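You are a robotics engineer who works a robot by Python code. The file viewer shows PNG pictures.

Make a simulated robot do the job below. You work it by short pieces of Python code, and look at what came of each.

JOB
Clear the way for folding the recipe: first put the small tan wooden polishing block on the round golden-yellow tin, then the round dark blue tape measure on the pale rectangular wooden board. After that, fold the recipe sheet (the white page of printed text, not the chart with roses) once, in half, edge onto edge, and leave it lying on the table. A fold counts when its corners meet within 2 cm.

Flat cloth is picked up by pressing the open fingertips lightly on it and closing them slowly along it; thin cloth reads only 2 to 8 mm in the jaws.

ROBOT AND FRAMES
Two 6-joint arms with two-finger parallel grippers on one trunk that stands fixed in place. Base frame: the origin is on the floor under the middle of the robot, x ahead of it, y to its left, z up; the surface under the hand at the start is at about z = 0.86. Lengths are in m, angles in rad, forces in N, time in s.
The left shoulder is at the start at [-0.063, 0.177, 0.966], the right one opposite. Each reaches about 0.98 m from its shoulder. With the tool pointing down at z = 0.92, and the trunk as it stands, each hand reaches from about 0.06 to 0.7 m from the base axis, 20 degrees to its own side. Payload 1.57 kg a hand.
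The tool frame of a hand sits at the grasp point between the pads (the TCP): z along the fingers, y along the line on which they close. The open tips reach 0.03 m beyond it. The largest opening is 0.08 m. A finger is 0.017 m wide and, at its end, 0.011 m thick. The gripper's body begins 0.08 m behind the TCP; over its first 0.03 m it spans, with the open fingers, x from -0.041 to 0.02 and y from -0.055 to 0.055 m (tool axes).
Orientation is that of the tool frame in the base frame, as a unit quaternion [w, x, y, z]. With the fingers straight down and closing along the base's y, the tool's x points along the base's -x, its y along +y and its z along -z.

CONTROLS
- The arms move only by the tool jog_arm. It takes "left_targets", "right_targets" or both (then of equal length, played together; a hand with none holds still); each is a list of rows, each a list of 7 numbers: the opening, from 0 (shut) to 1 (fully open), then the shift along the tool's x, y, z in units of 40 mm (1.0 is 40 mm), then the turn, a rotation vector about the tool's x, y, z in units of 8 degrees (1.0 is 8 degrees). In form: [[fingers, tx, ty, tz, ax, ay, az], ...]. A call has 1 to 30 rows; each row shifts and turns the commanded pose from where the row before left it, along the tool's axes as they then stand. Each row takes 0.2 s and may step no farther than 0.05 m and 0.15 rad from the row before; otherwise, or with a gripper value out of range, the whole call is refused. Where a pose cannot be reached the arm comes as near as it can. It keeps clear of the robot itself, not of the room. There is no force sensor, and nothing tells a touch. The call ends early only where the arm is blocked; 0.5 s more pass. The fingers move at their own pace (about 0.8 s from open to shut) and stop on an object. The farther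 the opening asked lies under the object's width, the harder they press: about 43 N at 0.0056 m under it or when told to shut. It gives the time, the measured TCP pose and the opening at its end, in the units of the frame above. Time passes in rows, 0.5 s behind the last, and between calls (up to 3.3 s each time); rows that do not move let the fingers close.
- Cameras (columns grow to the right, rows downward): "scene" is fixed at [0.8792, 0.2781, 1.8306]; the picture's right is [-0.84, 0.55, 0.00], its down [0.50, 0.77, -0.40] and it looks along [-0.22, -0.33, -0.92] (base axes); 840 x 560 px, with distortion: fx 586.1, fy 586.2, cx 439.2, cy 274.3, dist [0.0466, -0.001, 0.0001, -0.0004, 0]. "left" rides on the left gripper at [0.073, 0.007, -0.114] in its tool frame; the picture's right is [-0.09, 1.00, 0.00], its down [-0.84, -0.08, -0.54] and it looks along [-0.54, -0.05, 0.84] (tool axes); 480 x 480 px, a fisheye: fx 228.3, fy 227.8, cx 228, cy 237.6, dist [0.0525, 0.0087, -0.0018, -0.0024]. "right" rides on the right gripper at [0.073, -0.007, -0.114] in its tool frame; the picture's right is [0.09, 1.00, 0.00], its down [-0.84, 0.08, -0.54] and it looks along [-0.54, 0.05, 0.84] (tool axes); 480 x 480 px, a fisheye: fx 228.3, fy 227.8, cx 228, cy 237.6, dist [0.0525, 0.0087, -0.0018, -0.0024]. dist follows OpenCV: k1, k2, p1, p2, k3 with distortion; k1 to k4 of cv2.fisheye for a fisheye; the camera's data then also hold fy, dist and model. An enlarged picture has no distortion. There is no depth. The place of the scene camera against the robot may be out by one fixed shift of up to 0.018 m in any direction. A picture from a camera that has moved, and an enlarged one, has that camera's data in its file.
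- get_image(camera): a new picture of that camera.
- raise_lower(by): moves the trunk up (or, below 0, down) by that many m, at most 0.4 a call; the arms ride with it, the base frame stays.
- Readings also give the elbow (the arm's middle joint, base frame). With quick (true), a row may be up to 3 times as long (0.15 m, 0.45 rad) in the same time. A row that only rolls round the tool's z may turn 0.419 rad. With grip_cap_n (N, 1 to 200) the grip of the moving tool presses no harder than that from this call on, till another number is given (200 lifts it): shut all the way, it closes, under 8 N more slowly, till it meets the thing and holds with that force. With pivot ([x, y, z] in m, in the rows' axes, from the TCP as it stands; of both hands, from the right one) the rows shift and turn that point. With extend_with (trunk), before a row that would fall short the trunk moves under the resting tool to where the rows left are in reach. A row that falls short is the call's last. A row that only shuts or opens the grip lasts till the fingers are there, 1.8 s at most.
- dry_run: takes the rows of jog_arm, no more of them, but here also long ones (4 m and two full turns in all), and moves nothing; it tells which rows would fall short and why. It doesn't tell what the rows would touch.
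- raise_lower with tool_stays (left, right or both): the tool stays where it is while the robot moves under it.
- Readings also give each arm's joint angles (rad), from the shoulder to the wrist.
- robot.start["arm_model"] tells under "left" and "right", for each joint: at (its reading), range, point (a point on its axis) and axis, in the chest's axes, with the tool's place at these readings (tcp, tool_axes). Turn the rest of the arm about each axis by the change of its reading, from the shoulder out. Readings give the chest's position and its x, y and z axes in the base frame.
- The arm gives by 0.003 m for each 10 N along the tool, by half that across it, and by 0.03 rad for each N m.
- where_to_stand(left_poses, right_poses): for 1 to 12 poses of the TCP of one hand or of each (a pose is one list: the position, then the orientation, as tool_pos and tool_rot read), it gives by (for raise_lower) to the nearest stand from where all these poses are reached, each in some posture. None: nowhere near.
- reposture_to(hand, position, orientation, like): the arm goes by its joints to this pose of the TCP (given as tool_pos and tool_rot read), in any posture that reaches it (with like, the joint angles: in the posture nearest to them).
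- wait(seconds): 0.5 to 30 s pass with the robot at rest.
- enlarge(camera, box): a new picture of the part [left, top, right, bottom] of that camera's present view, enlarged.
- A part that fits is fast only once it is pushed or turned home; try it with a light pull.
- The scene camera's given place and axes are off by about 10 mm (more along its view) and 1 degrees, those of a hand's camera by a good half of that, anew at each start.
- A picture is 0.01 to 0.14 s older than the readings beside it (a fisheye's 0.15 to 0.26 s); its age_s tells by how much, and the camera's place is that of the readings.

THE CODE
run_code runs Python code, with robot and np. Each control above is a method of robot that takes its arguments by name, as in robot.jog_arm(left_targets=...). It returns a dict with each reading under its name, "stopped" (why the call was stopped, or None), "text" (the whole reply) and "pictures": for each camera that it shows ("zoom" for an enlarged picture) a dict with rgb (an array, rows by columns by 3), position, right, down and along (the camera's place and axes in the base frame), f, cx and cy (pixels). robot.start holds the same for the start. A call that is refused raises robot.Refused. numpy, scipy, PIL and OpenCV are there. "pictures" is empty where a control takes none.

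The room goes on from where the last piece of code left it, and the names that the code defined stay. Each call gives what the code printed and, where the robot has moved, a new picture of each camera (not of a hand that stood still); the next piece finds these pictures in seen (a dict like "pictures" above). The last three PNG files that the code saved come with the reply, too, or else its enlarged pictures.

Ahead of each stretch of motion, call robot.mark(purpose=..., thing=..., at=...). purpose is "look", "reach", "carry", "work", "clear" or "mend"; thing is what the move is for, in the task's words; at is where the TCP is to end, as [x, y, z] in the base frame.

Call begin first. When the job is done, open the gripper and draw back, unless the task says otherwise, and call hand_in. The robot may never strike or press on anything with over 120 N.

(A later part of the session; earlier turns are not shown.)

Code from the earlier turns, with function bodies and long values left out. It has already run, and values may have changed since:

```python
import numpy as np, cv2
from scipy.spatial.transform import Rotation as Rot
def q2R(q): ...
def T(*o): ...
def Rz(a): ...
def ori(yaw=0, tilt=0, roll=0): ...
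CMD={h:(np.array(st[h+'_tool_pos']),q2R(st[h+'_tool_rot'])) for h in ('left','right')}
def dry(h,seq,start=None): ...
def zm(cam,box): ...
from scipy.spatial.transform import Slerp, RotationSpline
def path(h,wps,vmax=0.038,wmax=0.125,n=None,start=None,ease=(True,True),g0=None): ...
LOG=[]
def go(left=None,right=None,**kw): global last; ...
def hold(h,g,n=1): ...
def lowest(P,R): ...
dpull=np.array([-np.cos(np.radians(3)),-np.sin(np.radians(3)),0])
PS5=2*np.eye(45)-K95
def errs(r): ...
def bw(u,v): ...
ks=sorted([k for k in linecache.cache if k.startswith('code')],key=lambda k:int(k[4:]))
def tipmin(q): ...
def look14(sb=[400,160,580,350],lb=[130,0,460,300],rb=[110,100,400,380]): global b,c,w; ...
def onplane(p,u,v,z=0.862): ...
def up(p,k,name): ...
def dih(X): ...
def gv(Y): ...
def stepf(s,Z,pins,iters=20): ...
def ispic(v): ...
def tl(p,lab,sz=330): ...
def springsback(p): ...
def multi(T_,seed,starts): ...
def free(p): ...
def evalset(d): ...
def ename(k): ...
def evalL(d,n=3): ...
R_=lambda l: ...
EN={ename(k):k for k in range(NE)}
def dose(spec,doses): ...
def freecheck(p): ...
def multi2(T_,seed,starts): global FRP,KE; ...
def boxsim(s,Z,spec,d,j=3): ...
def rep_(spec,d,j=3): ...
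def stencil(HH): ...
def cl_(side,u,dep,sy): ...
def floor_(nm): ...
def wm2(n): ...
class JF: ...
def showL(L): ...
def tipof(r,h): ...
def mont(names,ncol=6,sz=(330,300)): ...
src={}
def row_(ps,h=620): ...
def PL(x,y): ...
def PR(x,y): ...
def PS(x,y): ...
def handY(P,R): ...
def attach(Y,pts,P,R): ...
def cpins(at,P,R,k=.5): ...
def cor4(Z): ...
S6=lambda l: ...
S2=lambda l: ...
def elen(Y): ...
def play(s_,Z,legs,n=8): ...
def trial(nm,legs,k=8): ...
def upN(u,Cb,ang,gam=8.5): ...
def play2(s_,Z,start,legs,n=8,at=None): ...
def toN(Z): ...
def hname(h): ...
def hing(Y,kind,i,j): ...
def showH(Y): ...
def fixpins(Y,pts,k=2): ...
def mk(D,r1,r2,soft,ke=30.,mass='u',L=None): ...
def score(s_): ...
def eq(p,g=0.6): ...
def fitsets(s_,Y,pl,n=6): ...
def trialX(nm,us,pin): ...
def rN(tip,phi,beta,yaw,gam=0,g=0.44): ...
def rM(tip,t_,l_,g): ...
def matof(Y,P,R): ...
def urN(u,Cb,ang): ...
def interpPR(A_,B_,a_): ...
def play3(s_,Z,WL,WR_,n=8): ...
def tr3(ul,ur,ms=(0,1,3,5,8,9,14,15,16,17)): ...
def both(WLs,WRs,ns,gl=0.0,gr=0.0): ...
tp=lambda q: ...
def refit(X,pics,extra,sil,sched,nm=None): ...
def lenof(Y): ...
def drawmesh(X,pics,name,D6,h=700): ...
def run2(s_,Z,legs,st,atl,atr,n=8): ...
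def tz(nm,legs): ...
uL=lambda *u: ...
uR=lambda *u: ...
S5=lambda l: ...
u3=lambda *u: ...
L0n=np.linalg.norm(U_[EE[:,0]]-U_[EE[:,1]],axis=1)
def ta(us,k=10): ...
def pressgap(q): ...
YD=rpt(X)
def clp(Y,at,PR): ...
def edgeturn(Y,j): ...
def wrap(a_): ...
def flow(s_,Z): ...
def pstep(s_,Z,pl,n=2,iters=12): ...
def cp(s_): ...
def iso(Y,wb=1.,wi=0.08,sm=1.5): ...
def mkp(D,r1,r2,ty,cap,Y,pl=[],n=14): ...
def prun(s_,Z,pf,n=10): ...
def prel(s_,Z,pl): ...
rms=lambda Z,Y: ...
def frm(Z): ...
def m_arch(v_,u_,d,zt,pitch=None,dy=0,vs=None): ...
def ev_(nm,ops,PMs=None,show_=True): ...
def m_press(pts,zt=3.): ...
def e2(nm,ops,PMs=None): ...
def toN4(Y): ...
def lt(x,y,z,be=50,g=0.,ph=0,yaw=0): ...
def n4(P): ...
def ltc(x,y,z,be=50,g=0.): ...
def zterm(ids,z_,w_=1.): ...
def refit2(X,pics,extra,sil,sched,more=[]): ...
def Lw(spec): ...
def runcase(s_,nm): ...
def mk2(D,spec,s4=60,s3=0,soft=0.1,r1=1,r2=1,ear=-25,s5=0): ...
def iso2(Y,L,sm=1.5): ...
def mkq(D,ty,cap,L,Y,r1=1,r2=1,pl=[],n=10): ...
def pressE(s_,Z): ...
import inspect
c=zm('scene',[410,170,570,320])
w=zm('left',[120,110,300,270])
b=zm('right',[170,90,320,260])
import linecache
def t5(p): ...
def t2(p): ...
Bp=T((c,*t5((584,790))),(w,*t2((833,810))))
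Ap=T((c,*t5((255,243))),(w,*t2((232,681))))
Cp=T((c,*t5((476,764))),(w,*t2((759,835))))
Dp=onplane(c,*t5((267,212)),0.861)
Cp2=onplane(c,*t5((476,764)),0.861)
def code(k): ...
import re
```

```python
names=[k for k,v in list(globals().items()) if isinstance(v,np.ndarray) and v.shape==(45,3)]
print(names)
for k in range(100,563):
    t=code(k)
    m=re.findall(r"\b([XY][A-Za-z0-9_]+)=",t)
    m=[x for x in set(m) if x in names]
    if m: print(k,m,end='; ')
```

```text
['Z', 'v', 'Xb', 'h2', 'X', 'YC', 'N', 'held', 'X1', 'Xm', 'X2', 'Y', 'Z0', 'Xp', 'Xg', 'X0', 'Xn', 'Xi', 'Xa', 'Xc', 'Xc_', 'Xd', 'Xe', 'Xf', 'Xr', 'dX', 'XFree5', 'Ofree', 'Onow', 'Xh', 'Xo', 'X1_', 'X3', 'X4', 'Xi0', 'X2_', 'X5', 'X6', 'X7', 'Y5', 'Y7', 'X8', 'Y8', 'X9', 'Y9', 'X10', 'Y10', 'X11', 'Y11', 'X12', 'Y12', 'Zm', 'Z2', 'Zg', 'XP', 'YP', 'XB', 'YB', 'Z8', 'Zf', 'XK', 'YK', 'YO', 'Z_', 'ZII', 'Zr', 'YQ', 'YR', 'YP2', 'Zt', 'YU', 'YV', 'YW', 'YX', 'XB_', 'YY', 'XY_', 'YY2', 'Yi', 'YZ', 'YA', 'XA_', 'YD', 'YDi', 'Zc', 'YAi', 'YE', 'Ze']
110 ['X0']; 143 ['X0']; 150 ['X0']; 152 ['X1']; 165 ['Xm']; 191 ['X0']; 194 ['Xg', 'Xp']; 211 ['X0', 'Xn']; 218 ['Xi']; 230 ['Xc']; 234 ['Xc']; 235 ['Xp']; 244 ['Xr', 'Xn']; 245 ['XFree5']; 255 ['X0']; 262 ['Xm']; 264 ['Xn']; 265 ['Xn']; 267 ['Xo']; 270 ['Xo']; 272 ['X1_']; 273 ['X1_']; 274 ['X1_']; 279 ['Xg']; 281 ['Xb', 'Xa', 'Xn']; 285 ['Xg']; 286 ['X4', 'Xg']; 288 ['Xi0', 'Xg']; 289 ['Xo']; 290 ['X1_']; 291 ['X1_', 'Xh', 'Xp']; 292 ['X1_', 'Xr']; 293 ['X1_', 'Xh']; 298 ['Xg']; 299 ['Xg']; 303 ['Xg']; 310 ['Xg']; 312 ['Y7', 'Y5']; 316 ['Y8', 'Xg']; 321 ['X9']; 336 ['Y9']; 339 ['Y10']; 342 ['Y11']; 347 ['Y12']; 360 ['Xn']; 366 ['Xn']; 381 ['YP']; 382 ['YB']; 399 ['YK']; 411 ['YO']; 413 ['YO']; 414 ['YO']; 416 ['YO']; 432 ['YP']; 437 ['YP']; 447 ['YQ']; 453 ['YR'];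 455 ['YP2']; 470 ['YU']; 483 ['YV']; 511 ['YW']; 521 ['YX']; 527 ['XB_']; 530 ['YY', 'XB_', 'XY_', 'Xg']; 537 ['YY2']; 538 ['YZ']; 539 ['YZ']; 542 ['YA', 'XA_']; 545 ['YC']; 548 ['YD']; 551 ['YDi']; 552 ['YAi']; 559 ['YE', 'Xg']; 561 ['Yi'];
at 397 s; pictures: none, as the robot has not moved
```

```python
np.set_printoptions(precision=0,suppress=True,linewidth=220)
for nm in ['XFree5','Xo','X1_','X4']:
    Xx=globals()[nm];print('=====',nm);print((Xx[:,2]-Xx[:,2].min()).reshape(9,5).T);showL(elen(Xx))
for nm in ['Y8','YB','YD']:
    print('=====',nm);showH(globals()[nm])
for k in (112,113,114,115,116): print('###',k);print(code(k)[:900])
```

```text
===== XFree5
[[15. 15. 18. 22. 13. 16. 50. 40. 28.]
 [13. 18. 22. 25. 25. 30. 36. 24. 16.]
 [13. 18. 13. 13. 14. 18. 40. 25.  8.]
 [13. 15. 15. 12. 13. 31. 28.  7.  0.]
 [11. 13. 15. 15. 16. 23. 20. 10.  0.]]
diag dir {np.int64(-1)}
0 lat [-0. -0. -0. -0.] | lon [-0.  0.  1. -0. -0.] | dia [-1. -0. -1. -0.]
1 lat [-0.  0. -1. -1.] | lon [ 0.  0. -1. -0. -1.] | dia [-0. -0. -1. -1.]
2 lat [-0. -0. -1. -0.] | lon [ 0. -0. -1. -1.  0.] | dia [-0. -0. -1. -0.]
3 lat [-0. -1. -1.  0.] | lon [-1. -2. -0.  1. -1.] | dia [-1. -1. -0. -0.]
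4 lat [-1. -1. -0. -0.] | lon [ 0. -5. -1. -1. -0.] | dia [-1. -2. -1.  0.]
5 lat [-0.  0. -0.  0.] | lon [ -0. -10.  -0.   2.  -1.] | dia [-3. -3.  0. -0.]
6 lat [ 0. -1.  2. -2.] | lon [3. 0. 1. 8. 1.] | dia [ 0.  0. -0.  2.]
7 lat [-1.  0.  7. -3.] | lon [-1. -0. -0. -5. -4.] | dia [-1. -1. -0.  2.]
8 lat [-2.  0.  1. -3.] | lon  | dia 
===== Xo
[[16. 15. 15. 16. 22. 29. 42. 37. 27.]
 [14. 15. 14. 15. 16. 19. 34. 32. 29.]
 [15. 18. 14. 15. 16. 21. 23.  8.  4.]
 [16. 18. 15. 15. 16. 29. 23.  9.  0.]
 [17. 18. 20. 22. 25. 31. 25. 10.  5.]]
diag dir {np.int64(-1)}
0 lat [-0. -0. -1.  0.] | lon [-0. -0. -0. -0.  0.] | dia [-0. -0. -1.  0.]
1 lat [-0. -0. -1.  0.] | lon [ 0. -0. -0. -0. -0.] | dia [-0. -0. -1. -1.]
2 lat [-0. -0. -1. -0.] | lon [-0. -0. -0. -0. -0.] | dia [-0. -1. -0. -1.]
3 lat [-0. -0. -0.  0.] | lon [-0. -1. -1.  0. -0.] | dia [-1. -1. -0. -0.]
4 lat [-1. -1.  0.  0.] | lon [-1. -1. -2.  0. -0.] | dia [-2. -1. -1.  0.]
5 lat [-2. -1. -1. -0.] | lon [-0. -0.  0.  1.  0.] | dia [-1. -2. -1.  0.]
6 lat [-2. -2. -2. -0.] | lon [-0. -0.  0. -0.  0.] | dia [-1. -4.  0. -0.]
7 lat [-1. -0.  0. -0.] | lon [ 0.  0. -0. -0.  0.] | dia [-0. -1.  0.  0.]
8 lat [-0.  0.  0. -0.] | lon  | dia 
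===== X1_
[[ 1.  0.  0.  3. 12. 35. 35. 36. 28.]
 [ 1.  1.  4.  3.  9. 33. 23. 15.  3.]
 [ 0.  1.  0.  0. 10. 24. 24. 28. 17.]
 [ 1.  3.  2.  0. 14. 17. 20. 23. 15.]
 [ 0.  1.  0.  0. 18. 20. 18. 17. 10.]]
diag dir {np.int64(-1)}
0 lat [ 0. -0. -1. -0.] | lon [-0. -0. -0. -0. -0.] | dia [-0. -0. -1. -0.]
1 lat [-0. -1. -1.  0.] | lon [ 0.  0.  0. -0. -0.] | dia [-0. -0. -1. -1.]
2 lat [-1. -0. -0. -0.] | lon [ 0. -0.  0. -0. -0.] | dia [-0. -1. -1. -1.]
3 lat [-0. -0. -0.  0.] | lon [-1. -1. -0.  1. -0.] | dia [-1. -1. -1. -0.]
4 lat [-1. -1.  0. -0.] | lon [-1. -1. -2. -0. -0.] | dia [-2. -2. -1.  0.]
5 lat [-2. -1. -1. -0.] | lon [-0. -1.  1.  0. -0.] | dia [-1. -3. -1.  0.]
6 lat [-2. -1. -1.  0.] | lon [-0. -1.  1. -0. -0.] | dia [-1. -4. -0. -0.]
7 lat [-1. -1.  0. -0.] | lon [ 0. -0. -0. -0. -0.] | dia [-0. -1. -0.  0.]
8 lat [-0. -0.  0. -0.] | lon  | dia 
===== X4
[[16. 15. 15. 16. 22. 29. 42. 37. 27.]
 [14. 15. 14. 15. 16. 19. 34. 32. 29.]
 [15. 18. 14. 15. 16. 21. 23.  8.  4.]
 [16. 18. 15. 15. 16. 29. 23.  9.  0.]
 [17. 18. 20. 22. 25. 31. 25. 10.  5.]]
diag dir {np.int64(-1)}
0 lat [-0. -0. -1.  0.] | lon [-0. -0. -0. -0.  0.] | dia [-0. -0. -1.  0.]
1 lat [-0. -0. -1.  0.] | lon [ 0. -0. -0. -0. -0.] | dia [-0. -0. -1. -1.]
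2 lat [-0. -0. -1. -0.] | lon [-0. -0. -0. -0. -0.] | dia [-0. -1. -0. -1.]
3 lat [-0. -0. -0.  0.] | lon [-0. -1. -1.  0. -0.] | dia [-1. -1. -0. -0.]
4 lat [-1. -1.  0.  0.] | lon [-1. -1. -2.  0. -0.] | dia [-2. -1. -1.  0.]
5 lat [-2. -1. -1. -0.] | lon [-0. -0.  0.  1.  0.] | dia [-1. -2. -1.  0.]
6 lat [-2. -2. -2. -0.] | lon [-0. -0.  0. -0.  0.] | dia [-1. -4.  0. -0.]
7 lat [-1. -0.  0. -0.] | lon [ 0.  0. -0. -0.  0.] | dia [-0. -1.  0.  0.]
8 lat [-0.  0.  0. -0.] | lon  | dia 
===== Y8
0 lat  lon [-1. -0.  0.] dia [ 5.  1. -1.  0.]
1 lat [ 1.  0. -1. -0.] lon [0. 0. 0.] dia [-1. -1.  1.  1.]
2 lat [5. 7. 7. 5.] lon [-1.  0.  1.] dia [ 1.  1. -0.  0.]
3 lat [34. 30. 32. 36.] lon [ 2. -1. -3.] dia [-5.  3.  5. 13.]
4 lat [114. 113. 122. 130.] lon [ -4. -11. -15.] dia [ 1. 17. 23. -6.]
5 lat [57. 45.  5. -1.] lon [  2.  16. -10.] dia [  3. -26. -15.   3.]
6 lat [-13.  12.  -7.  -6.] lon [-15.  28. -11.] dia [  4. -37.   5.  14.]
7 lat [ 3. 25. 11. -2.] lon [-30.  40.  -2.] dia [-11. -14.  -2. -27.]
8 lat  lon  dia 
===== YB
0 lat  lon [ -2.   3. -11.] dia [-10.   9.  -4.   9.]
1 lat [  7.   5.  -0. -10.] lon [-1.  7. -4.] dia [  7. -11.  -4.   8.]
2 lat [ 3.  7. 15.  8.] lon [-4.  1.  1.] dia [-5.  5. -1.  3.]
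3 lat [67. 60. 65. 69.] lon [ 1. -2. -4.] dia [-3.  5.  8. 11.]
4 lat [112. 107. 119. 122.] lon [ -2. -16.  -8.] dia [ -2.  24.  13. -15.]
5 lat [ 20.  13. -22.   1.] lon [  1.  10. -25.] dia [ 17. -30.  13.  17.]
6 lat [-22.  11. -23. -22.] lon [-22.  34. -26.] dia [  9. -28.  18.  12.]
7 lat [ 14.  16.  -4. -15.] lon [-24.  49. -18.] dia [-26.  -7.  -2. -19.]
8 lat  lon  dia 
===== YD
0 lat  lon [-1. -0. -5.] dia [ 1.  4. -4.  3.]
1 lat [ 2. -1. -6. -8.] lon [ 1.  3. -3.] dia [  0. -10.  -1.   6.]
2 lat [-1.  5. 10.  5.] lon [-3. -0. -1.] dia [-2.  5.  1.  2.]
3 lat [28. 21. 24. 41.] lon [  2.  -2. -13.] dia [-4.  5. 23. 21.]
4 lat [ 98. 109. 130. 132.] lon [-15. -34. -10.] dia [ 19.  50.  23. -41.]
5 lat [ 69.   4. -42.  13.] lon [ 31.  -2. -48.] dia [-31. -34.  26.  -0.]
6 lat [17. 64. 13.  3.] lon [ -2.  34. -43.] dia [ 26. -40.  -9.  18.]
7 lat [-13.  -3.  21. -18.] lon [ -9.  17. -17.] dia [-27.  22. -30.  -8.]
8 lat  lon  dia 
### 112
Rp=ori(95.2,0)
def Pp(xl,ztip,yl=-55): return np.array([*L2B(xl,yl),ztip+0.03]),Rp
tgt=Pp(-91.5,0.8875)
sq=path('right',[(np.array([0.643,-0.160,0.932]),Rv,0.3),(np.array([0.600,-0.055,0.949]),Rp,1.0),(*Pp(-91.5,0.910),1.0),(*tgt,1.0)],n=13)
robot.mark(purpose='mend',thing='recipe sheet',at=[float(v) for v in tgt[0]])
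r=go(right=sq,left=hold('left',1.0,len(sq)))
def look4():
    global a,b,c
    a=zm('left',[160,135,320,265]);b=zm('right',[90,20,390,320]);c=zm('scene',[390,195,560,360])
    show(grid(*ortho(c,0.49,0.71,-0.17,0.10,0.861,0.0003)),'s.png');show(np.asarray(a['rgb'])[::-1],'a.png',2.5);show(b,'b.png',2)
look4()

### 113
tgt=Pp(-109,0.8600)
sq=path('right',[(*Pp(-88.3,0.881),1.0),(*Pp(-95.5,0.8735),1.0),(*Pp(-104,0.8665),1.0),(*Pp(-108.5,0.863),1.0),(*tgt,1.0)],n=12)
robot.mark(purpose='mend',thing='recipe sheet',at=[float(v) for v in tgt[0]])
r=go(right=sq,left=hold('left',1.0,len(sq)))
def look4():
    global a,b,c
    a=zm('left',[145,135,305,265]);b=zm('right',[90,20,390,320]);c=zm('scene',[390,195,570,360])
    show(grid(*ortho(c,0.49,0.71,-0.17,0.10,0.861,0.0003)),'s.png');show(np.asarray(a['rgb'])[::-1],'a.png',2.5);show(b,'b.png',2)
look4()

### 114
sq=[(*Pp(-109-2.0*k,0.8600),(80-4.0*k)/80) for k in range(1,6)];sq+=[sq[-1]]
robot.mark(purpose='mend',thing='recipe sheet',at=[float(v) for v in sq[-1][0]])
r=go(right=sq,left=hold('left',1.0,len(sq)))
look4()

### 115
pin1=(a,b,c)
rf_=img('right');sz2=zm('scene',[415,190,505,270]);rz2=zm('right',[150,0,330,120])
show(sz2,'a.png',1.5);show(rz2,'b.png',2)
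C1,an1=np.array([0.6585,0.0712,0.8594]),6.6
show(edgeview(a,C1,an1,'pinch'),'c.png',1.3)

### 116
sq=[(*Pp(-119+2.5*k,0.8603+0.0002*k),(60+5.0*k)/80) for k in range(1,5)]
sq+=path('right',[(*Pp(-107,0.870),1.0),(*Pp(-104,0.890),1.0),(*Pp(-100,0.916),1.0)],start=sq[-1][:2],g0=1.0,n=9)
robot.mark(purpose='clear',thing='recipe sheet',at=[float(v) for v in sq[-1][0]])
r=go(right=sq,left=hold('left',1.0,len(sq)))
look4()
at 397 s; pictures: none, as the robot has not moved
```

```python
np.set_printoptions(precision=1,suppress=True,linewidth=220)
print(dpull)
for i in range(66,81):
    r_=LOG[i];print(i,r_['clock'],'L',(np.array(r_['left_tool_pos'])*1000),r_['left_width'],'R',np.array(r_['right_tool_pos'])*1000)
for nm in ['Xb','Xc_','Xd','Xe','Xf','Xh','Xi']:
    Xx=globals()[nm]
    L=elen(Xx);print(nm,[round(L[EN[k]]-L0n[EN[k]],1) for k in ('lon(3,1)','lon(4,1)','lon(5,1)','lon(6,1)','diag(4,0)','diag(4,1)','diag(5,0)','diag(5,1)')], Xx.reshape(9,5,3)[3:,1,2]-860)
print(PS5.shape,PS5.max(0).round(2).reshape(9,5))
```

```text
[-1.  -0.1  0. ]
66 201.0 L [396.7  41.7 899.6] 0.0017 R [ 601.4 -153.3  888.3]
67 202.1 L [395.5  42.4 900.4] 0.036 R [ 601.7 -153.7  888. ]
68 204.2 L [390.6  75.3 903.9] 0.0396 R [ 602.  -154.8  901. ]
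69 208.5 L [393.2   6.  884.9] 0.0035 R [525.  -12.1 891.1]
70 211.0 L [374.2   7.2 887.7] 0.0028 R [523.9 -11.8 890.5]
71 213.0 L [372.3   8.1 886.3] 0.0031 R [521.3 -12.6 890.9]
72 219.3 L [366.7   7.8 887. ] 0.0016 R [521.2 -12.5 890.9]
73 220.5 L [363.7   8.1 886.9] 0.0016 R [522.  -12.5 890.8]
74 221.8 L [361.9   8.9 888.5] 0.0016 R [521.1 -12.3 890.2]
75 222.7 L [358.1   8.9 888.2] 0.0016 R [520.9 -12.3 890.2]
76 224.8 L [367.9   8.3 888.4] 0.0016 R [479.9 -17.1 921.8]
77 228.3 L [357.6   6.9 885.2] 0.0016 R [467.7 -18.1 891.9]
78 229.8 L [352.8   6.5 885.3] 0.0016 R [465.5 -19.  890.4]
79 233.6 L [355.    6.3 880.9] 0.0438 R [ 548.7 -173.4  923.2]
80 242.6 L [353.3   6.2 881. ] 0.0438 R [544.6 -70.5 890.8]
Xb [np.float64(-1.3), np.float64(-0.4), np.float64(-0.6), np.float64(0.3), np.float64(-1.9), np.float64(-1.5), np.float64(-1.2), np.float64(-0.4)] [-857.9 -857.7 -864.  -875.2 -889.3 -904. ]
Xc_ [np.float64(-0.6), np.float64(0.9), np.float64(-10.1), np.float64(0.8), np.float64(-0.6), np.float64(0.4), np.float64(-2.3), np.float64(-3.8)] [ 5.3  5.3  5.5  7.2 10.2 21.7]
Xd [np.float64(-0.2), np.float64(1.1), np.float64(-8.8), np.float64(1.0), np.float64(-0.9), np.float64(0.7), np.float64(-2.0), np.float64(-3.3)] [ 4.3  4.5  4.9  6.3  9.7 20. ]
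Xe [np.float64(-0.2), np.float64(1.1), np.float64(-8.4), np.float64(1.1), np.float64(-1.3), np.float64(0.5), np.float64(-2.1), np.float64(-3.3)] [ 7.   7.3  7.9  9.5 13.1 23.3]
Xf [np.float64(-0.1), np.float64(1.2), np.float64(-8.5), np.float64(1.2), np.float64(-1.6), np.float64(0.6), np.float64(-2.2), np.float64(-3.2)] [ 7.2  7.4  7.7  9.1 12.3 22.8]
Xh [np.float64(-1.5), np.float64(-0.1), np.float64(-0.2), np.float64(0.3), np.float64(-2.1), np.float64(-1.3), np.float64(-1.6), np.float64(-2.8)] [-844.5 -831.5 -810.2 -812.6 -806.4 -816.8]
Xi [np.float64(-1.7), np.float64(0.1), np.float64(-0.3), np.float64(0.3), np.float64(-1.0), np.float64(-1.2), np.float64(-1.6), np.float64(-1.9)] [10.8  3.6  3.   5.   9.6 20.7]
(45, 45) [[1.  1.3 1.3 1.3 1. ]
 [1.3 1.5 1.5 1.5 1.3]
 [1.3 1.5 1.5 1.5 1.3]
 [1.3 1.5 1.5 1.5 1.3]
 [1.3 1.5 1.5 1.5 1.3]
 [1.3 1.5 1.5 1.5 1.3]
 [1.3 1.5 1.5 1.5 1.3]
 [1.3 1.5 1.5 1.5 1.3]
 [1.  1.3 1.3 1.3 1. ]]
at 397 s; pictures: none, as the robot has not moved
```

```python
np.set_printoptions(precision=0,suppress=True,linewidth=220)
KF=(c,b,w)
Cb5=Cp2[:2].copy();dv=(Cp2-Dp)[:2];A5=np.degrees(np.arctan2(-dv[0],dv[1]));print(Cb5*1000,A5)
def n5(P): return ((np.array(P)*1000-np.r_[Cb5*1000,861])@Rz(A5))
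def N5of(X): return (X-np.r_[Cb5*1000,861])@Rz(A5)
def B5(N): return N@Rz(A5).T+np.r_[Cb5*1000,861]
# initial guess: state D aligned on its lower corners
Nd=YD-YD[0]*[1,1,0];e2=(YD[0]-YD[4]);a_=np.degrees(np.arctan2(-e2[0],e2[1]));Nd=Nd@Rz(a_)-[0,0,1.5]
ex_=[(0,np.array([[297,0],[0,210.],[0,0],[297,210]]),S5([(584,790),(267,212),(476,764),(255,243)]),3),
(1,np.array([[0,210.],[0,0]]),S2([(220,831),(691,817)]),2),
(2,np.array([[0,0.],[297,210],[297,0]]),S2([(759,835),(232,681),(833,810)]),2)]
sil=[(0,'N',S5([(290,310),(330,385),(380,480),(430,555),(480,622),(530,705)]),1.5),
(0,'L',S5([(620,758),(670,720),(720,688),(770,652),(805,622),(520,752),(760,675),(830,650)]),1.5),
(0,'R',S5([(310,212),(370,175),(450,128),(540,85),(610,54),(310,197)]),1.5),
(0,'F',S5([(360,450),(400,560),(440,670)]),1.5),
(2,'L',S2([(800,755),(780,700),(755,620),(722,550),(702,480),(708,425),(735,370),(775,325),(815,303),(838,330),(838,420),(825,520),(805,630),(790,700),(765,800)]),1.),
(2,'R',S2([(222,640),(195,570),(150,490),(110,410),(85,320),(76,250),(82,210)]),1.),
(2,'N',S2([(280,682),(340,684),(400,698),(470,718),(720,760),(790,790)]),1.),
(1,'R',S2([(153,620),(162,500),(172,350),(180,200),(195,90),(215,15),(609,10),(606,130),(600,260),(590,370),(572,480),(545,575),(515,640)]),1.)]
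X,D6,M=refit(B5(Nd),[c,b,w],ex_,sil,((0,1,.03),(0,.5,.03),(9,.5,.02),(9,.5,.01),(6,.5,.01),(4,.5,.01)))
XF=X.copy();NF=N5of(XF);print(NF.reshape(9,15));showH(NF);showL(elen(X));print(D6,gv(NF))
```

```text
[656.  -6.] -13.454135058115138
[8, 2] [  5.   1.  63. 208.  35.   3.   2.  12.   0.   3.  30.   0.  13.  50.   0.   3. 448.]
[[   4.    7.   21.    2.  -49.   23.    2. -104.   18.   -7. -155.   31.   -2. -202.    8.]
 [ -30.    2.    4.  -32.  -51.    7.  -36. -105.    8.  -44. -158.   18.  -37. -210.   -1.]
 [ -67.    1.    1.  -69.  -52.    4.  -73. -106.   -1.  -77. -160.   -1.  -75. -213.   -1.]
 [-104.    0.   -1. -107.  -52.    1. -111. -106.   -1. -117. -161.   -1. -113. -213.   -0.]
 [-129.    5.   24. -134.  -50.   25. -134. -104.   28. -132. -157.   32. -124. -208.   35.]
 [-120.    4.   60. -115.  -48.   56. -107.  -99.   52.  -96. -148.   35.  -90. -197.   48.]
 [ -88.   12.   52.  -80.  -39.   54.  -71.  -90.   49.  -62. -141.   48.  -53. -192.   48.]
 [ -55.   19.   42.  -51.  -32.   32.  -36.  -81.   43.  -29. -132.   34.  -18. -182.   45.]
 [ -24.   27.   26.  -17.  -24.   22.   -2.  -72.   33.    6. -122.   35.   15. -168.   53.]]
0 lat  lon [ -8.  14. -40.] dia [ 3. 11. -5. 10.]
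1 lat [ 20.  11.   8. -17.] lon [ -2.  15. -22.] dia [ -0.  -9. -19.  33.]
2 lat [ 3.  8. 29.  0.] lon [-6.  1.  0.] dia [-3.  5.  0.  1.]
3 lat [48. 42. 51. 65.] lon [-2. -6.  0.] dia [-2. 11. 17. 11.]
4 lat [ 62.  70.  73. 100.] lon [ -9. -12. -23.] dia [ 21.  22.  46. -21.]
5 lat [73. 45.  8.  2.] lon [  7.  13. -17.] dia [-13.   1. -31.  27.]
6 lat [14. 32. 31. 22.] lon [ -7.  14. -10.] dia [ 24. -32.  16. -23.]
7 lat [-10.   6.  -7.  -7.] lon [-18.  23.  -9.] dia [-13.  -1. -24. -14.]
8 lat  lon  dia 
diag dir {np.int64(-1)}
0 lat [ 4.  3.  2. -0.] | lon [1. 0. 2. 2. 0.] | dia [-1. -1. -2. -3.]
1 lat [1. 1. 2. 3.] | lon [0. 0. 2. 1. 1.] | dia [-1. -1. -2. -0.]
2 lat [ 1.  2.  2. -0.] | lon [0. 1. 1. 3. 2.] | dia [-1. -1. -0.  2.]
3 lat [ 0.  2.  3. -0.] | lon [-2. -1. -1. -1.  0.] | dia [1. 2. 2. 3.]
4 lat [ 2.  2.  1. -1.] | lon [ 0. -1. -1. -0.  0.] | dia [1. 1. 1. 2.]
5 lat [-0. -0. -0. -1.] | lon [-3. -1. -1.  0.  1.] | dia [ 2.  2.  0. -1.]
6 lat [-0. -1. -1.  0.] | lon [-2. -0. -0. -1. -0.] | dia [ 0. -0.  1.  2.]
7 lat [-0.  0. -0. -0.] | lon [-2. -1.  0. -1. -1.] | dia [ 1. -0.  2.  1.]
8 lat [-1. -1. -2. -3.] | lon  | dia 
[[ -0.  -1.  -0.  -0.   0.  -0.]
 [-75.   9.  46.   5.  -4.   5.]
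 [ 14.   3. -44.   7.   0.   8.]] (array([-29.,  20.,   6.]), array([16., 34., 45.]))
at 397 s; pictures: none, as the robot has not moved
```

```python
ex_[1]=(1,np.array([[0,0.],[297,0]]),S2([(612,712),(612,712)]),0.0)
ex_=[ex_[0],ex_[2]]
X,D6,M=refit(B5(Nd),[c,b,w],ex_,sil,((0,1,.03),(0,.5,.03),(9,.5,.02),(9,.5,.01),(6,.5,.01),(4,.5,.01)))
XF=X.copy();NF=N5of(XF);print(NF.reshape(9,15));showH(NF);showL(elen(X));print(D6,gv(NF))
```

```text
[1, 92, 2] [0. 2. 0. 0. 0. 3. 1. 0. 0. 1. 1. 0. 1. 8. 0. 3. 2.]
[[   0.   -0.   -1.    0.  -52.   -1.   -1. -104.   -0.   -0. -156.    2.    0. -208.   -1.]
 [ -37.    1.   -1.  -37.  -51.    0.  -37. -104.    3.  -37. -156.    4.  -37. -208.    1.]
 [ -73.    2.    3.  -74.  -51.    2.  -74. -103.    0.  -73. -156.   -0.  -74. -208.    1.]
 [-110.    2.    5. -110.  -51.    3. -110. -103.    3. -110. -156.    4. -111. -208.    4.]
 [-143.    2.   22. -142.  -52.   23. -141. -104.   26. -135. -155.   33. -126. -207.   38.]
 [-124.   -0.   55. -115.  -51.   49. -105.  -98.   28. -100. -150.   25.  -92. -197.   49.]
 [ -92.    7.   37.  -78.  -43.   46.  -71.  -95.   43.  -65. -144.   26.  -56. -190.   49.]
 [ -57.   14.   26.  -52.  -38.   21.  -37.  -86.   32.  -30. -137.   21.  -21. -185.   39.]
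 [ -27.   21.    7.  -19.  -31.    4.   -3.  -78.   17.    4. -129.   21.   14. -174.   42.]]
0 lat  lon [-1. -0. -4.] dia [ 1.  5. -3. -1.]
1 lat [ 5. -3. -8. -9.] lon [ 4.  3. -3.] dia [-3. -9. -3.  7.]
2 lat [ 0.  6. 10.  8.] lon [ 0.  0. -1.] dia [-2.  3.  3. -1.]
3 lat [25. 28. 30. 43.] lon [ -2.  -2. -10.] dia [ 6.  6. 15. 20.]
4 lat [ 89. 100. 126. 127.] lon [-13. -32.  -9.] dia [ 19.  49.  20. -38.]
5 lat [ 72.   9. -36.  17.] lon [ 33.  -2. -45.] dia [-29. -35.  27.   1.]
6 lat [14. 66. 19.  9.] lon [ -2.  32. -38.] dia [ 30. -31. -11.   9.]
7 lat [-11.   9.  14. -17.] lon [-17.  29. -17.] dia [ -6.  -4. -29.  -6.]
8 lat  lon  dia 
diag dir {np.int64(-1)}
0 lat [-1. -0. -1. -1.] | lon [-0. -0. -1. -0.  0.] | dia [ 0. -0. -0. -0.]
1 lat [-0. -0. -0.  0.] | lon [-0. -1. -0. -1. -1.] | dia [-0. -0. -0. -0.]
2 lat [ 0. -0. -0.  0.] | lon [-0. -1. -1.  0.  0.] | dia [ 0. -0. -0. -0.]
3 lat [ 0.  0.  0. -0.] | lon [-0.  0.  1.  1. -0.] | dia [ 0. -0. -0.  1.]
4 lat [ 1.  0. -0. -0.] | lon [ 1.  1. -1. -1. -0.] | dia [-1. -1.  0. -1.]
5 lat [-0.  0. -1.  1.] | lon [-0.  0. -0. -1.  0.] | dia [-0. -0.  1. -0.]
6 lat [ 0. -0. -0. -0.] | lon [-0.  0.  0. -2. -1.] | dia [-0.  0. -0.  1.]
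7 lat [-1. -0. -0. -0.] | lon [-1.  0. -0. -1. -1.] | dia [0. 0. 1. 0.]
8 lat [-0. -1. -1. -1.] | lon  | dia 
[[ 0.  0. -0.  0.  0. -0.]
 [-3. -2.  0. -2. -0.  1.]
 [ 1.  0. -1.  0. -0.  1.]] (array([-27.,  21.,   7.]), array([14., 33., 42.]))
at 397 s; pictures: none, as the robot has not moved
```

```python
np.set_printoptions(precision=3,suppress=True,linewidth=220)
def l5(x,y,z,ph,be,yaw,g): P,R=upN((x,y,z,ph,be,yaw),Cb5,A5,gam=0);return (P,R,g)
def r5(x,y,z,ph,be,yaw,g): P,R=urN((x,y,z,ph,be,yaw),Cb5,A5);return (P,R,g)
def rpin(x,y,z,tilt=25,yaw=0,g=0.):
    R=ori(A5+yaw,tilt);E_=B5(np.array([x,y,z],float))/1000;return (E_-R@np.array([0.0085,0,0.03]),R,g)
print(n5(tp(CMD['left'])),n5(tp(CMD['right'])))
q=rpin(-141,-52,0);print(q[0],q[1],tipmin(q))
WL=[l5(-75,42,62,-6,36,10,0.2),l5(-68,36,38,-15,23,10,0.38),l5(-66,10,33,-15,22,10,0.38),l5(-58,-38,32,-15,22,10,0.38)]
sl=path('left',WL,vmax=0.014,wmax=0.11)
print(len(sl),dry('left',sl)['text'],min(lowest(q[0],q[1]) for q in sl),min(tipmin(q) for q in sl))
Rm_=Slerp([0,1],Rot.from_matrix([CMD['right'][1],rpin(0,0,0)[1]]))
def tipq(N,R,g): return (B5(np.array(N,float))/1000-0.03*R[:,2],R,g)
WRr=[tipq((-62,-228,70),Rm_(0.2).as_matrix(),0.2),tipq((-110,-150,88),Rm_(0.65).as_matrix(),0.),rpin(-136,-52,62)]
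sr=path('right',WRr,n=len(sl))
print(dry('right',sr)['text'],[round(float(pressgap(q)),3) for q in sr])
```

```text
[-101.996    3.347   82.071] [ -29.88  -207.253   29.   ]
[ 0.502 -0.022  0.892] [[-0.881  0.233  0.411]
 [ 0.211  0.973 -0.098]
 [-0.423  0.    -0.906]] 0.861
15 every row is in reach 0.8729335636150054 0.8673355583485076
every row is in reach [0.014, 0.033, 0.06, 0.076, 0.09, 0.102, 0.112, 0.12, 0.132, 0.147, 0.175, 0.207, 0.237, 0.254, 0.262]
at 397 s; pictures: scene
```

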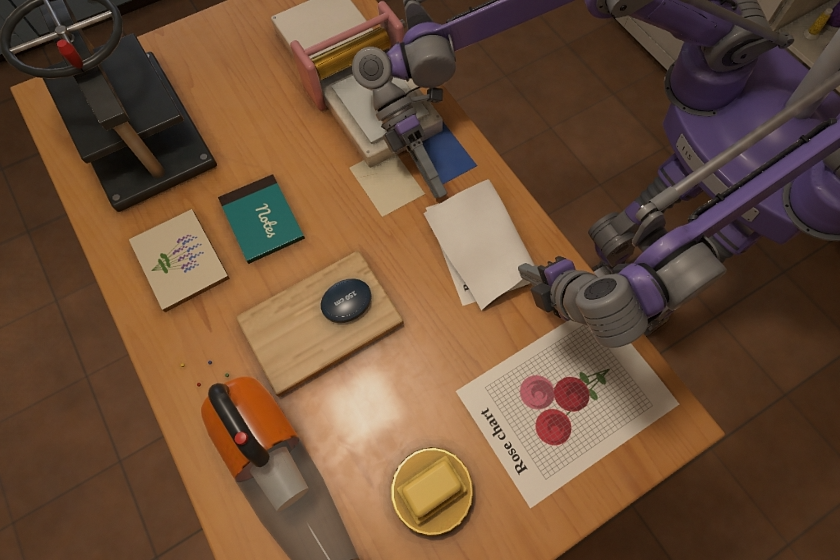

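```python
robot.mark(purpose='mend',thing='recipe sheet',at=[float(v) for v in sl[-1][0]])
sl=path('left',WL,n=18);sr=path('right',WRr,n=18)
r=go(left=sl,right=sr);errs(r)
look14([410,180,580,340],[100,100,400,400],[60,60,420,420])
```

```text
left [0.596 0.001 0.905] err mm [0.9 2.5 1.4] rot deg [0.27 0.06 0.03] w 0.0317
right [ 0.508 -0.024  0.955] err mm [ 1.1 -0.6  1.2] rot deg [0.02 0.12 0.16] w 0.0
stopped: None clock 401.2 chest [-0.0921, -0.0008, 0.9697]
left [0.9 2.5 1.4] [4.7 1.  0.6] 0.0317
right [ 1.1 -0.6  1.2] [0.3 2.  2.8] 0.0
at 401 s; pictures: scene, right, left, w.png
```

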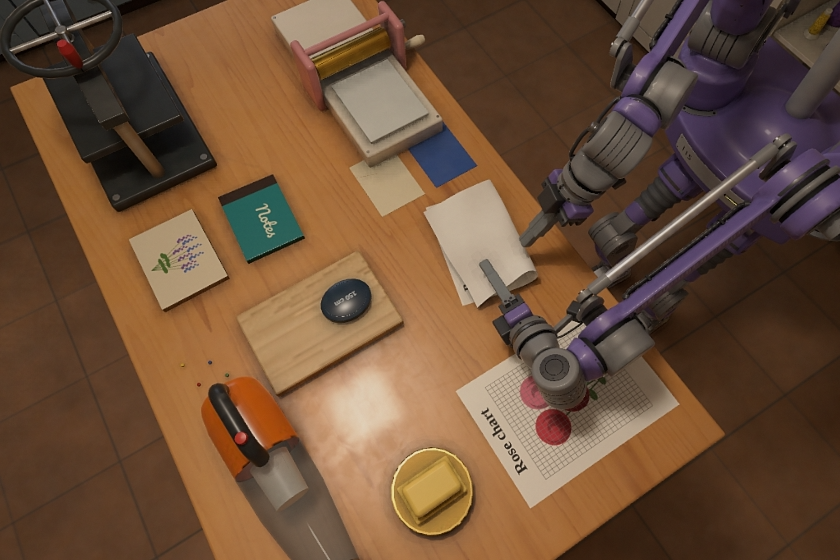

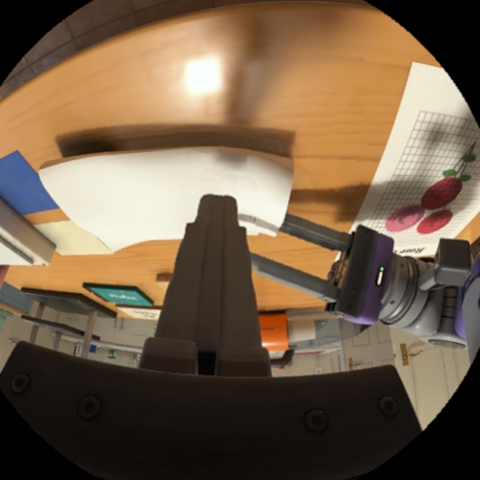

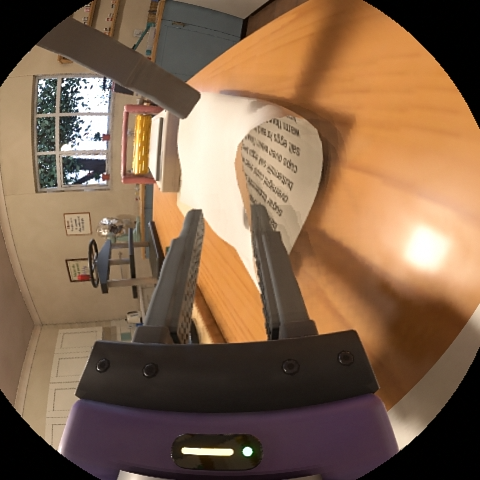

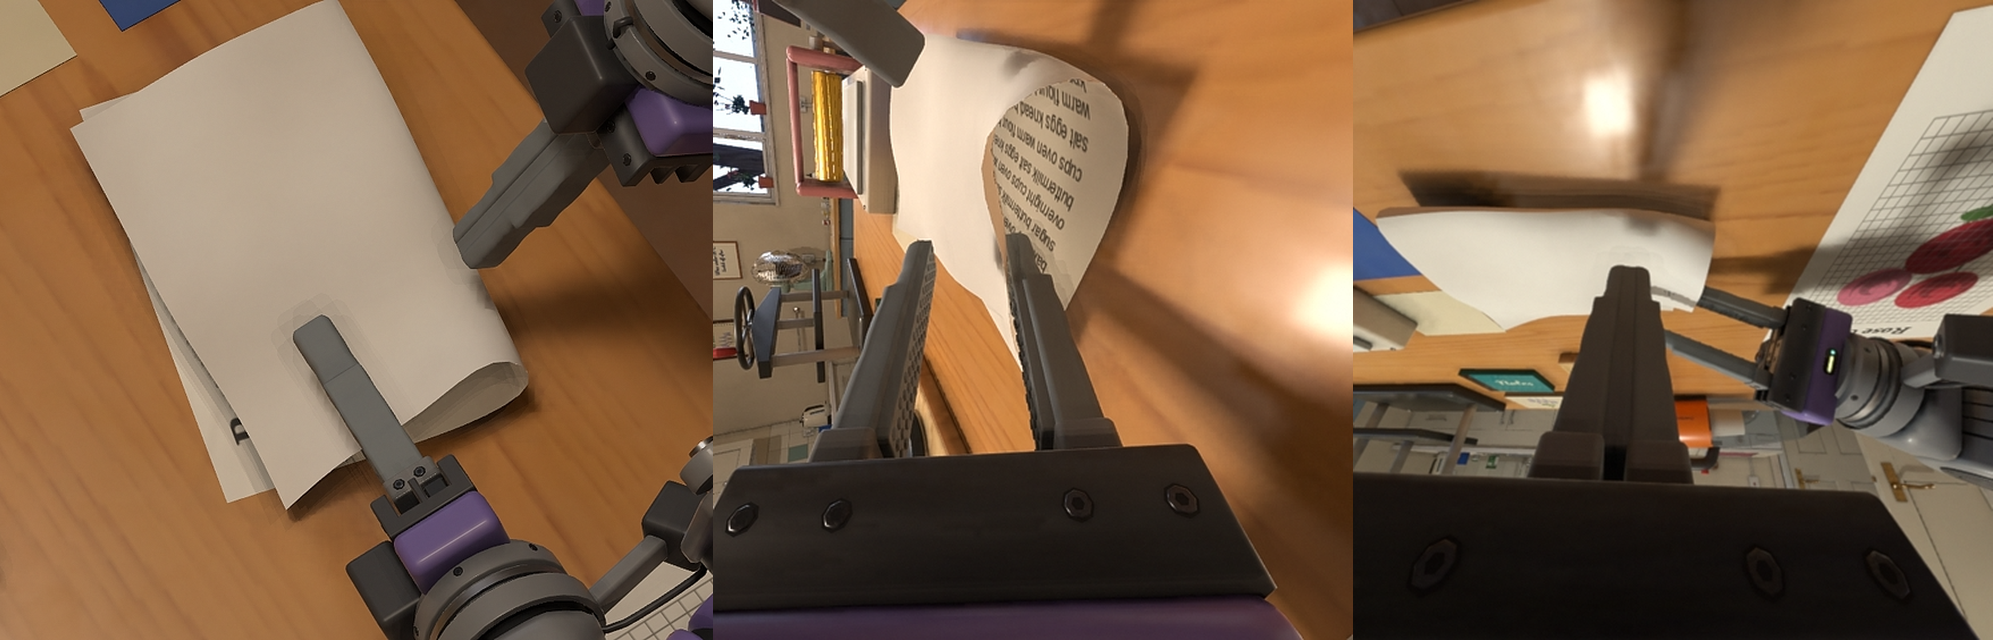

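```python
ql=l5(-61,-51,23,10,22,0,0.)
print(lowest(ql[0],ql[1]),tipmin(ql))
sl=hold('left',0.0,1)+path('left',[ql],n=10,g0=0.)
sr=hold('right',0.0,1)+path('right',[rpin(-135,-52,30),rpin(-139,-52,12),rpin(-141,-52,3)],n=10)
robot.mark(purpose='mend',thing='recipe sheet',at=[float(v) for v in sr[-1][0]])
r=go(left=sl,right=sr,grip_cap_n=40);errs(r)
look14([410,170,580,330],[100,60,380,340],[80,80,380,380])
```

```text
0.870887357309983 0.8724799141569348
left [ 0.589 -0.014  0.896] err mm [ 0.1 -0.4  1.1] rot deg [0.26 0.09 0.1 ] w 0.0015
right [ 0.503 -0.021  0.896] err mm [1.  0.7 1.5] rot deg [0.13 0.1  0.19] w 0.0
stopped: None clock 404.2 chest [-0.0921, -0.0008, 0.9697]
left [ 0.1 -0.4  1.1] [4.6 1.6 1.8] 0.0015
right [1.  0.7 1.5] [2.3 1.8 3.3] 0.0
at 405 s; pictures: scene, right, left, w.png
```

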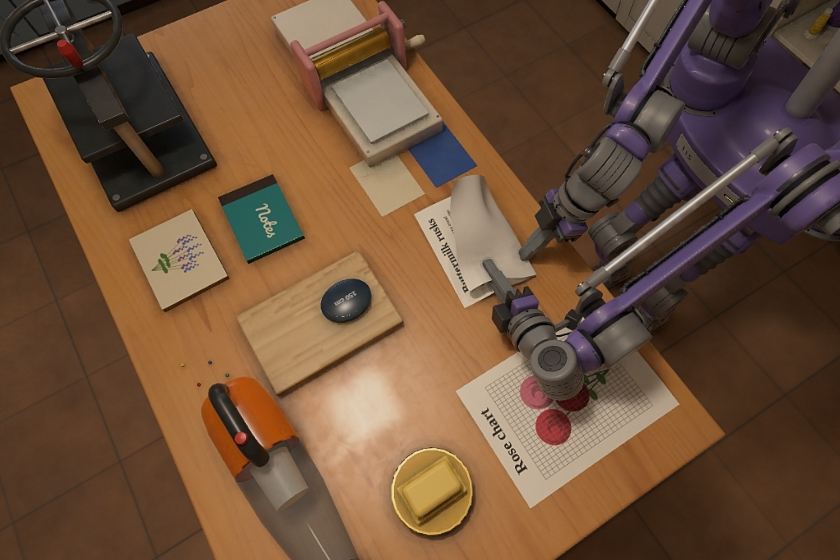

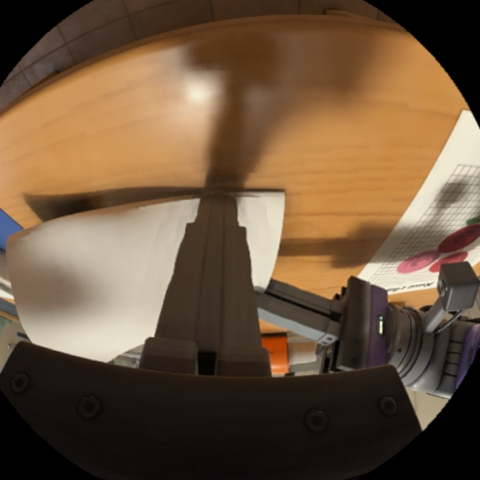

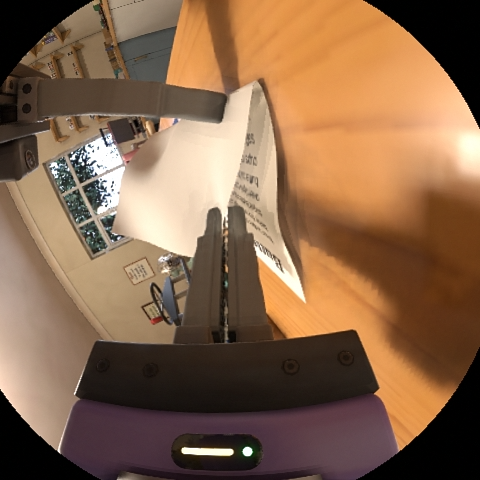

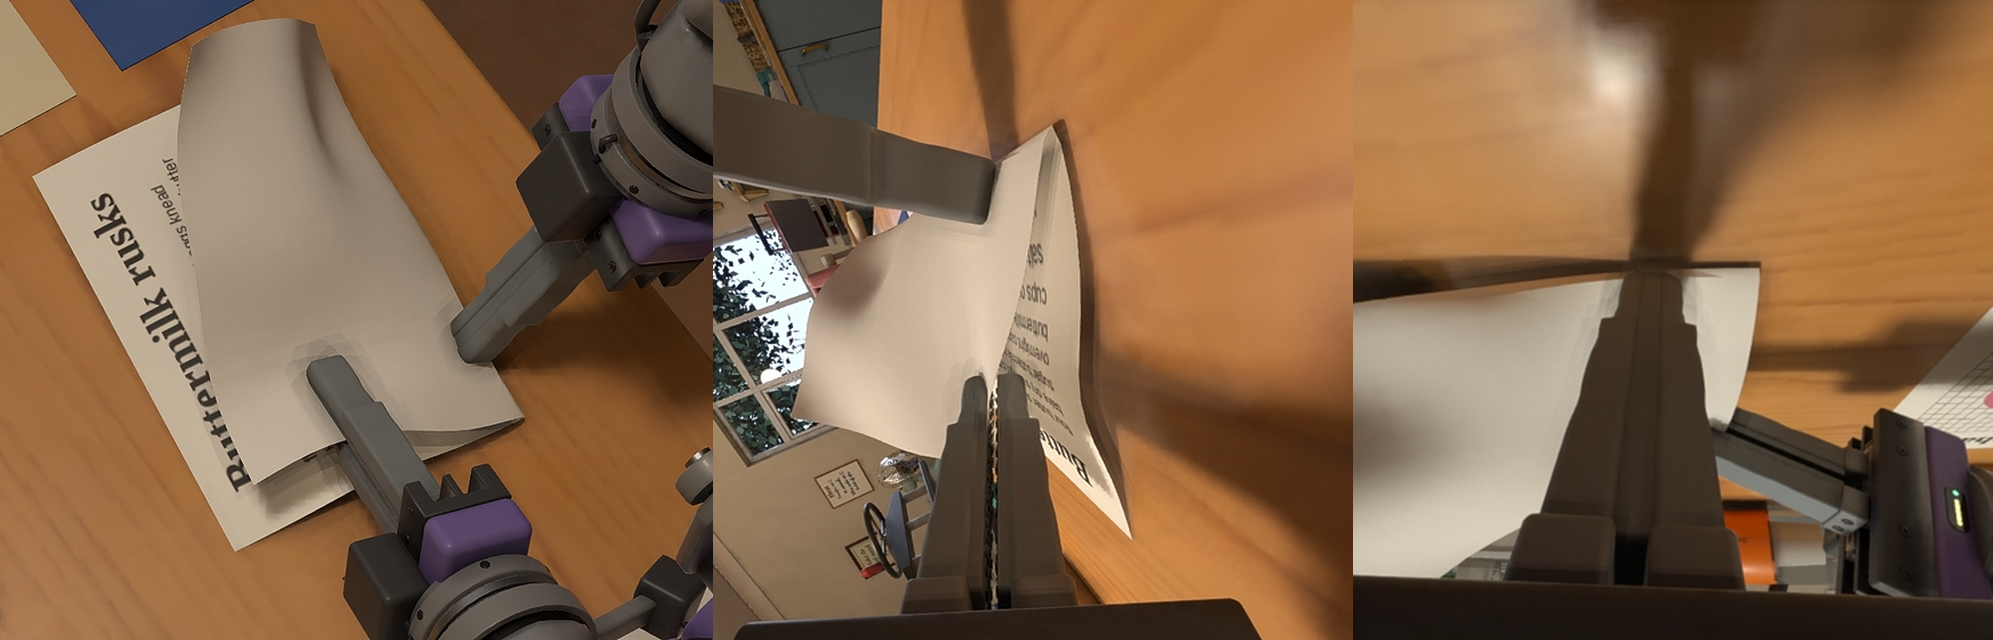

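```python
c=zm('scene',[440,220,560,320]);w=zm('left',[180,60,320,200]);b=zm('right',[150,140,310,260])
up(c,1.5,'c.png');up(w,2,'l.png');up(b,2,'r.png');KG=(c,b,w)
```

```text
at 405 s; pictures: c.png, l.png, r.png
```

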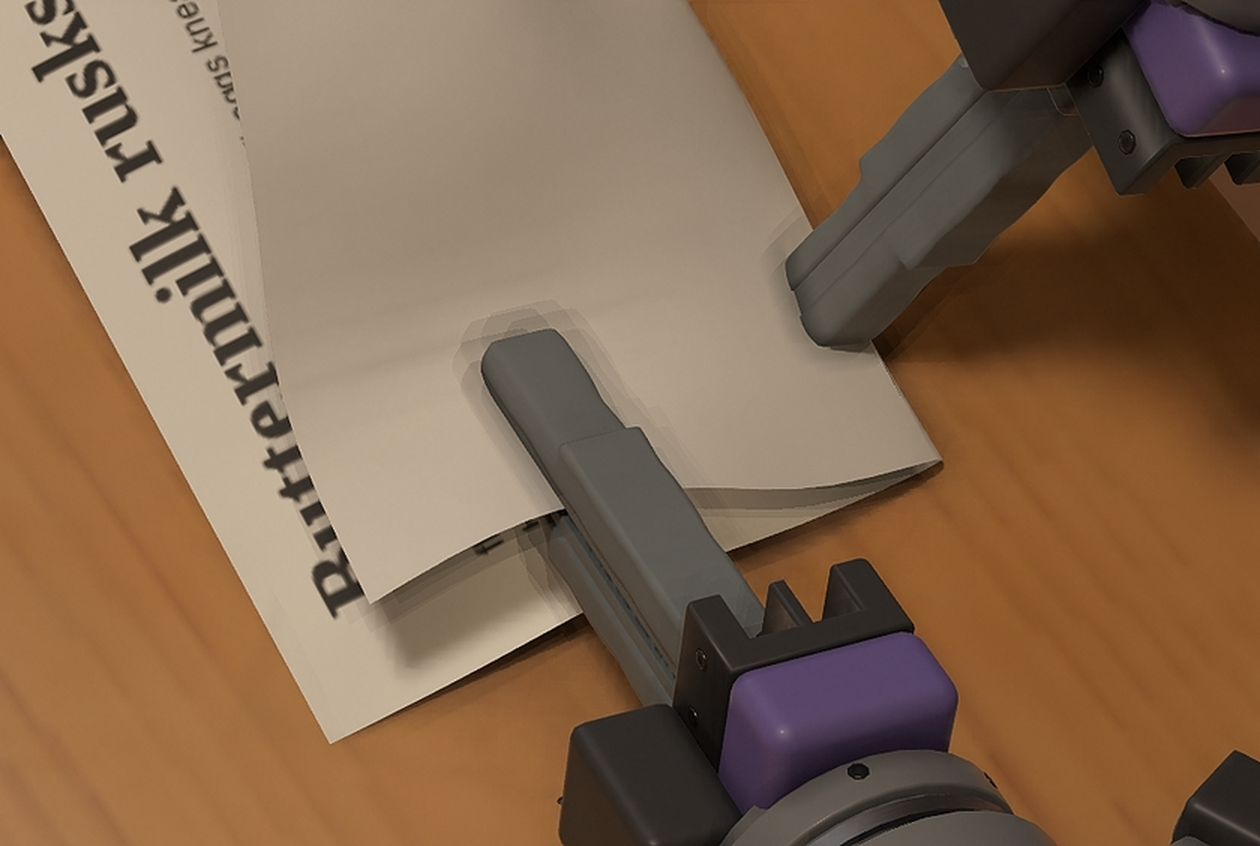

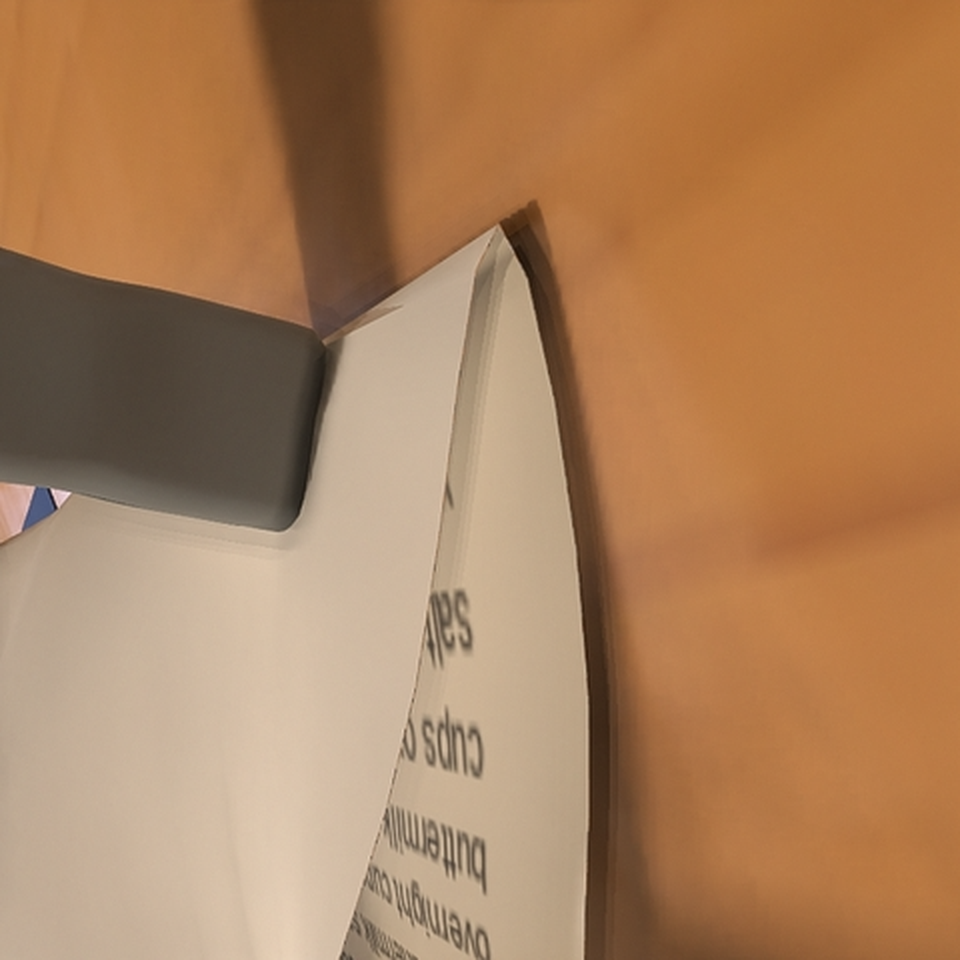

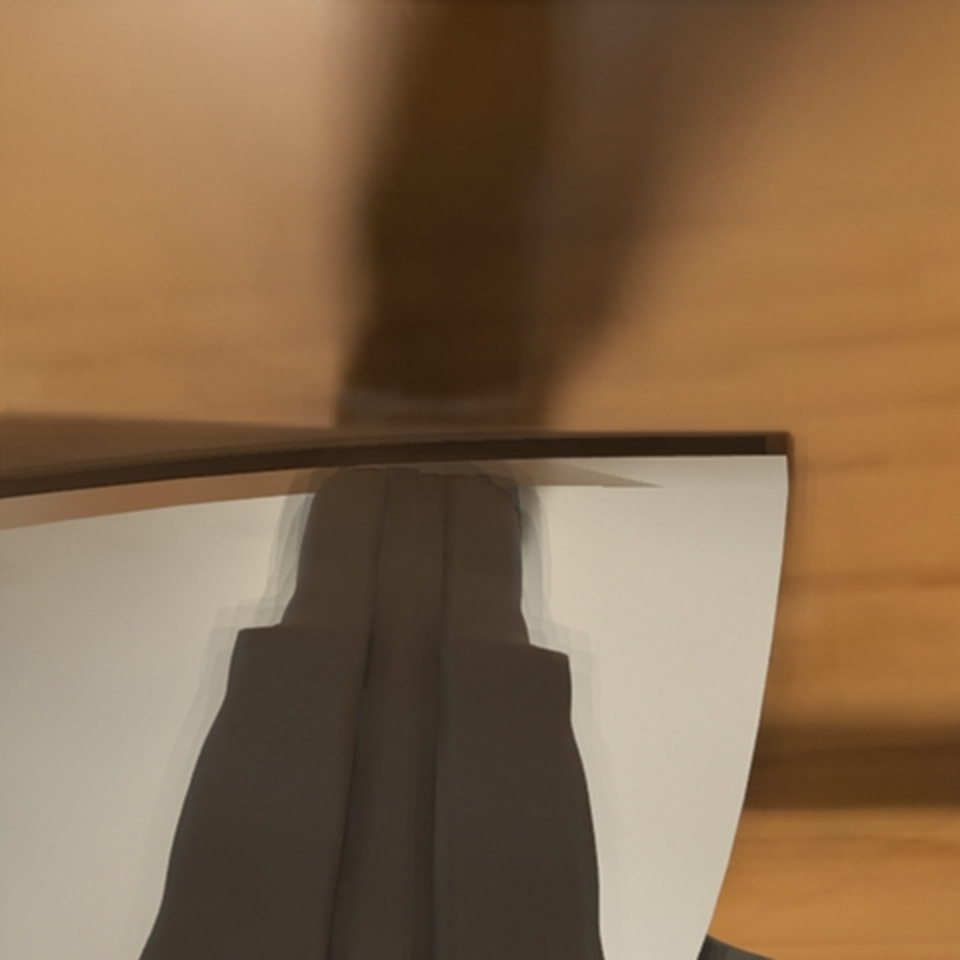

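```python
np.set_printoptions(precision=1,suppress=True,linewidth=220)
def tri5(*o): P,e=T(*o);return n5(P),np.array(e)*1000
print('apex c0',tri5((c,*t5((942,463))),(w,*t2((499,226))),(b,*t2((787,456)))))
print('apex c0 (w,b)',tri5((w,*t2((499,226))),(b,*t2((787,456)))))
for z_ in (0.862,0.866): print(z_,[n5(onplane(b,*t2(p),z_)) for p in ((787,456),(560,458),(420,461),(300,468),(420,468))])
print('C',n5(onplane(c,*t5((331,742)),0.861)),'edge',n5(onplane(c,*t5((2,135)),0.861)),n5(onplane(c,*t5((735,551)),0.862)))
for z_ in (0.90,0.91,0.92): print('B',n5(onplane(c,*t5((372,603)),z_)))
for h in ('left','right'):
    P=np.array(last[h+'_tool_pos']);R=q2R(last[h+'_tool_rot']);print(h,n5(P+R@[0,0,0.03]),n5(P+R@[0.0085,0,0.03]))
```

```text
apex c0 (array([-143.9,  -12.8,    1.9]), array([1.3, 0.5, 1. ]))
apex c0 (w,b) (array([-143.3,  -13.6,    1.6]), array([0.1, 0.1]))
0.862 [array([-142.6,  -13.4,    1. ]), array([-139.4,  -37.5,    1. ]), array([-137.1,  -52.7,    1. ]), array([-134.5,  -65.9,    1. ]), array([-136. ,  -52.6,    1. ])]
0.866 [array([-146.5,  -15. ,    5. ]), array([-143.5,  -38.2,    5. ]), array([-141.3,  -52.7,    5. ]), array([-138.7,  -65.3,    5. ]), array([-140.2,  -52.6,    5. ])]
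C [-1.8  5.   0. ] edge [  18.5 -150.5    0. ] [-96.3  -7.6   1. ]
B [-13.3  -7.1  39. ]
B [-11.5  -3.5  49. ]
B [-9.7  0.2 59. ]
left [-60.7 -51.3  24. ] [-69.1 -51.3  22.6]
right [-132.6  -51.     8.1] [-140.3  -51.     4.5]
at 405 s; pictures: none, as the robot has not moved
```

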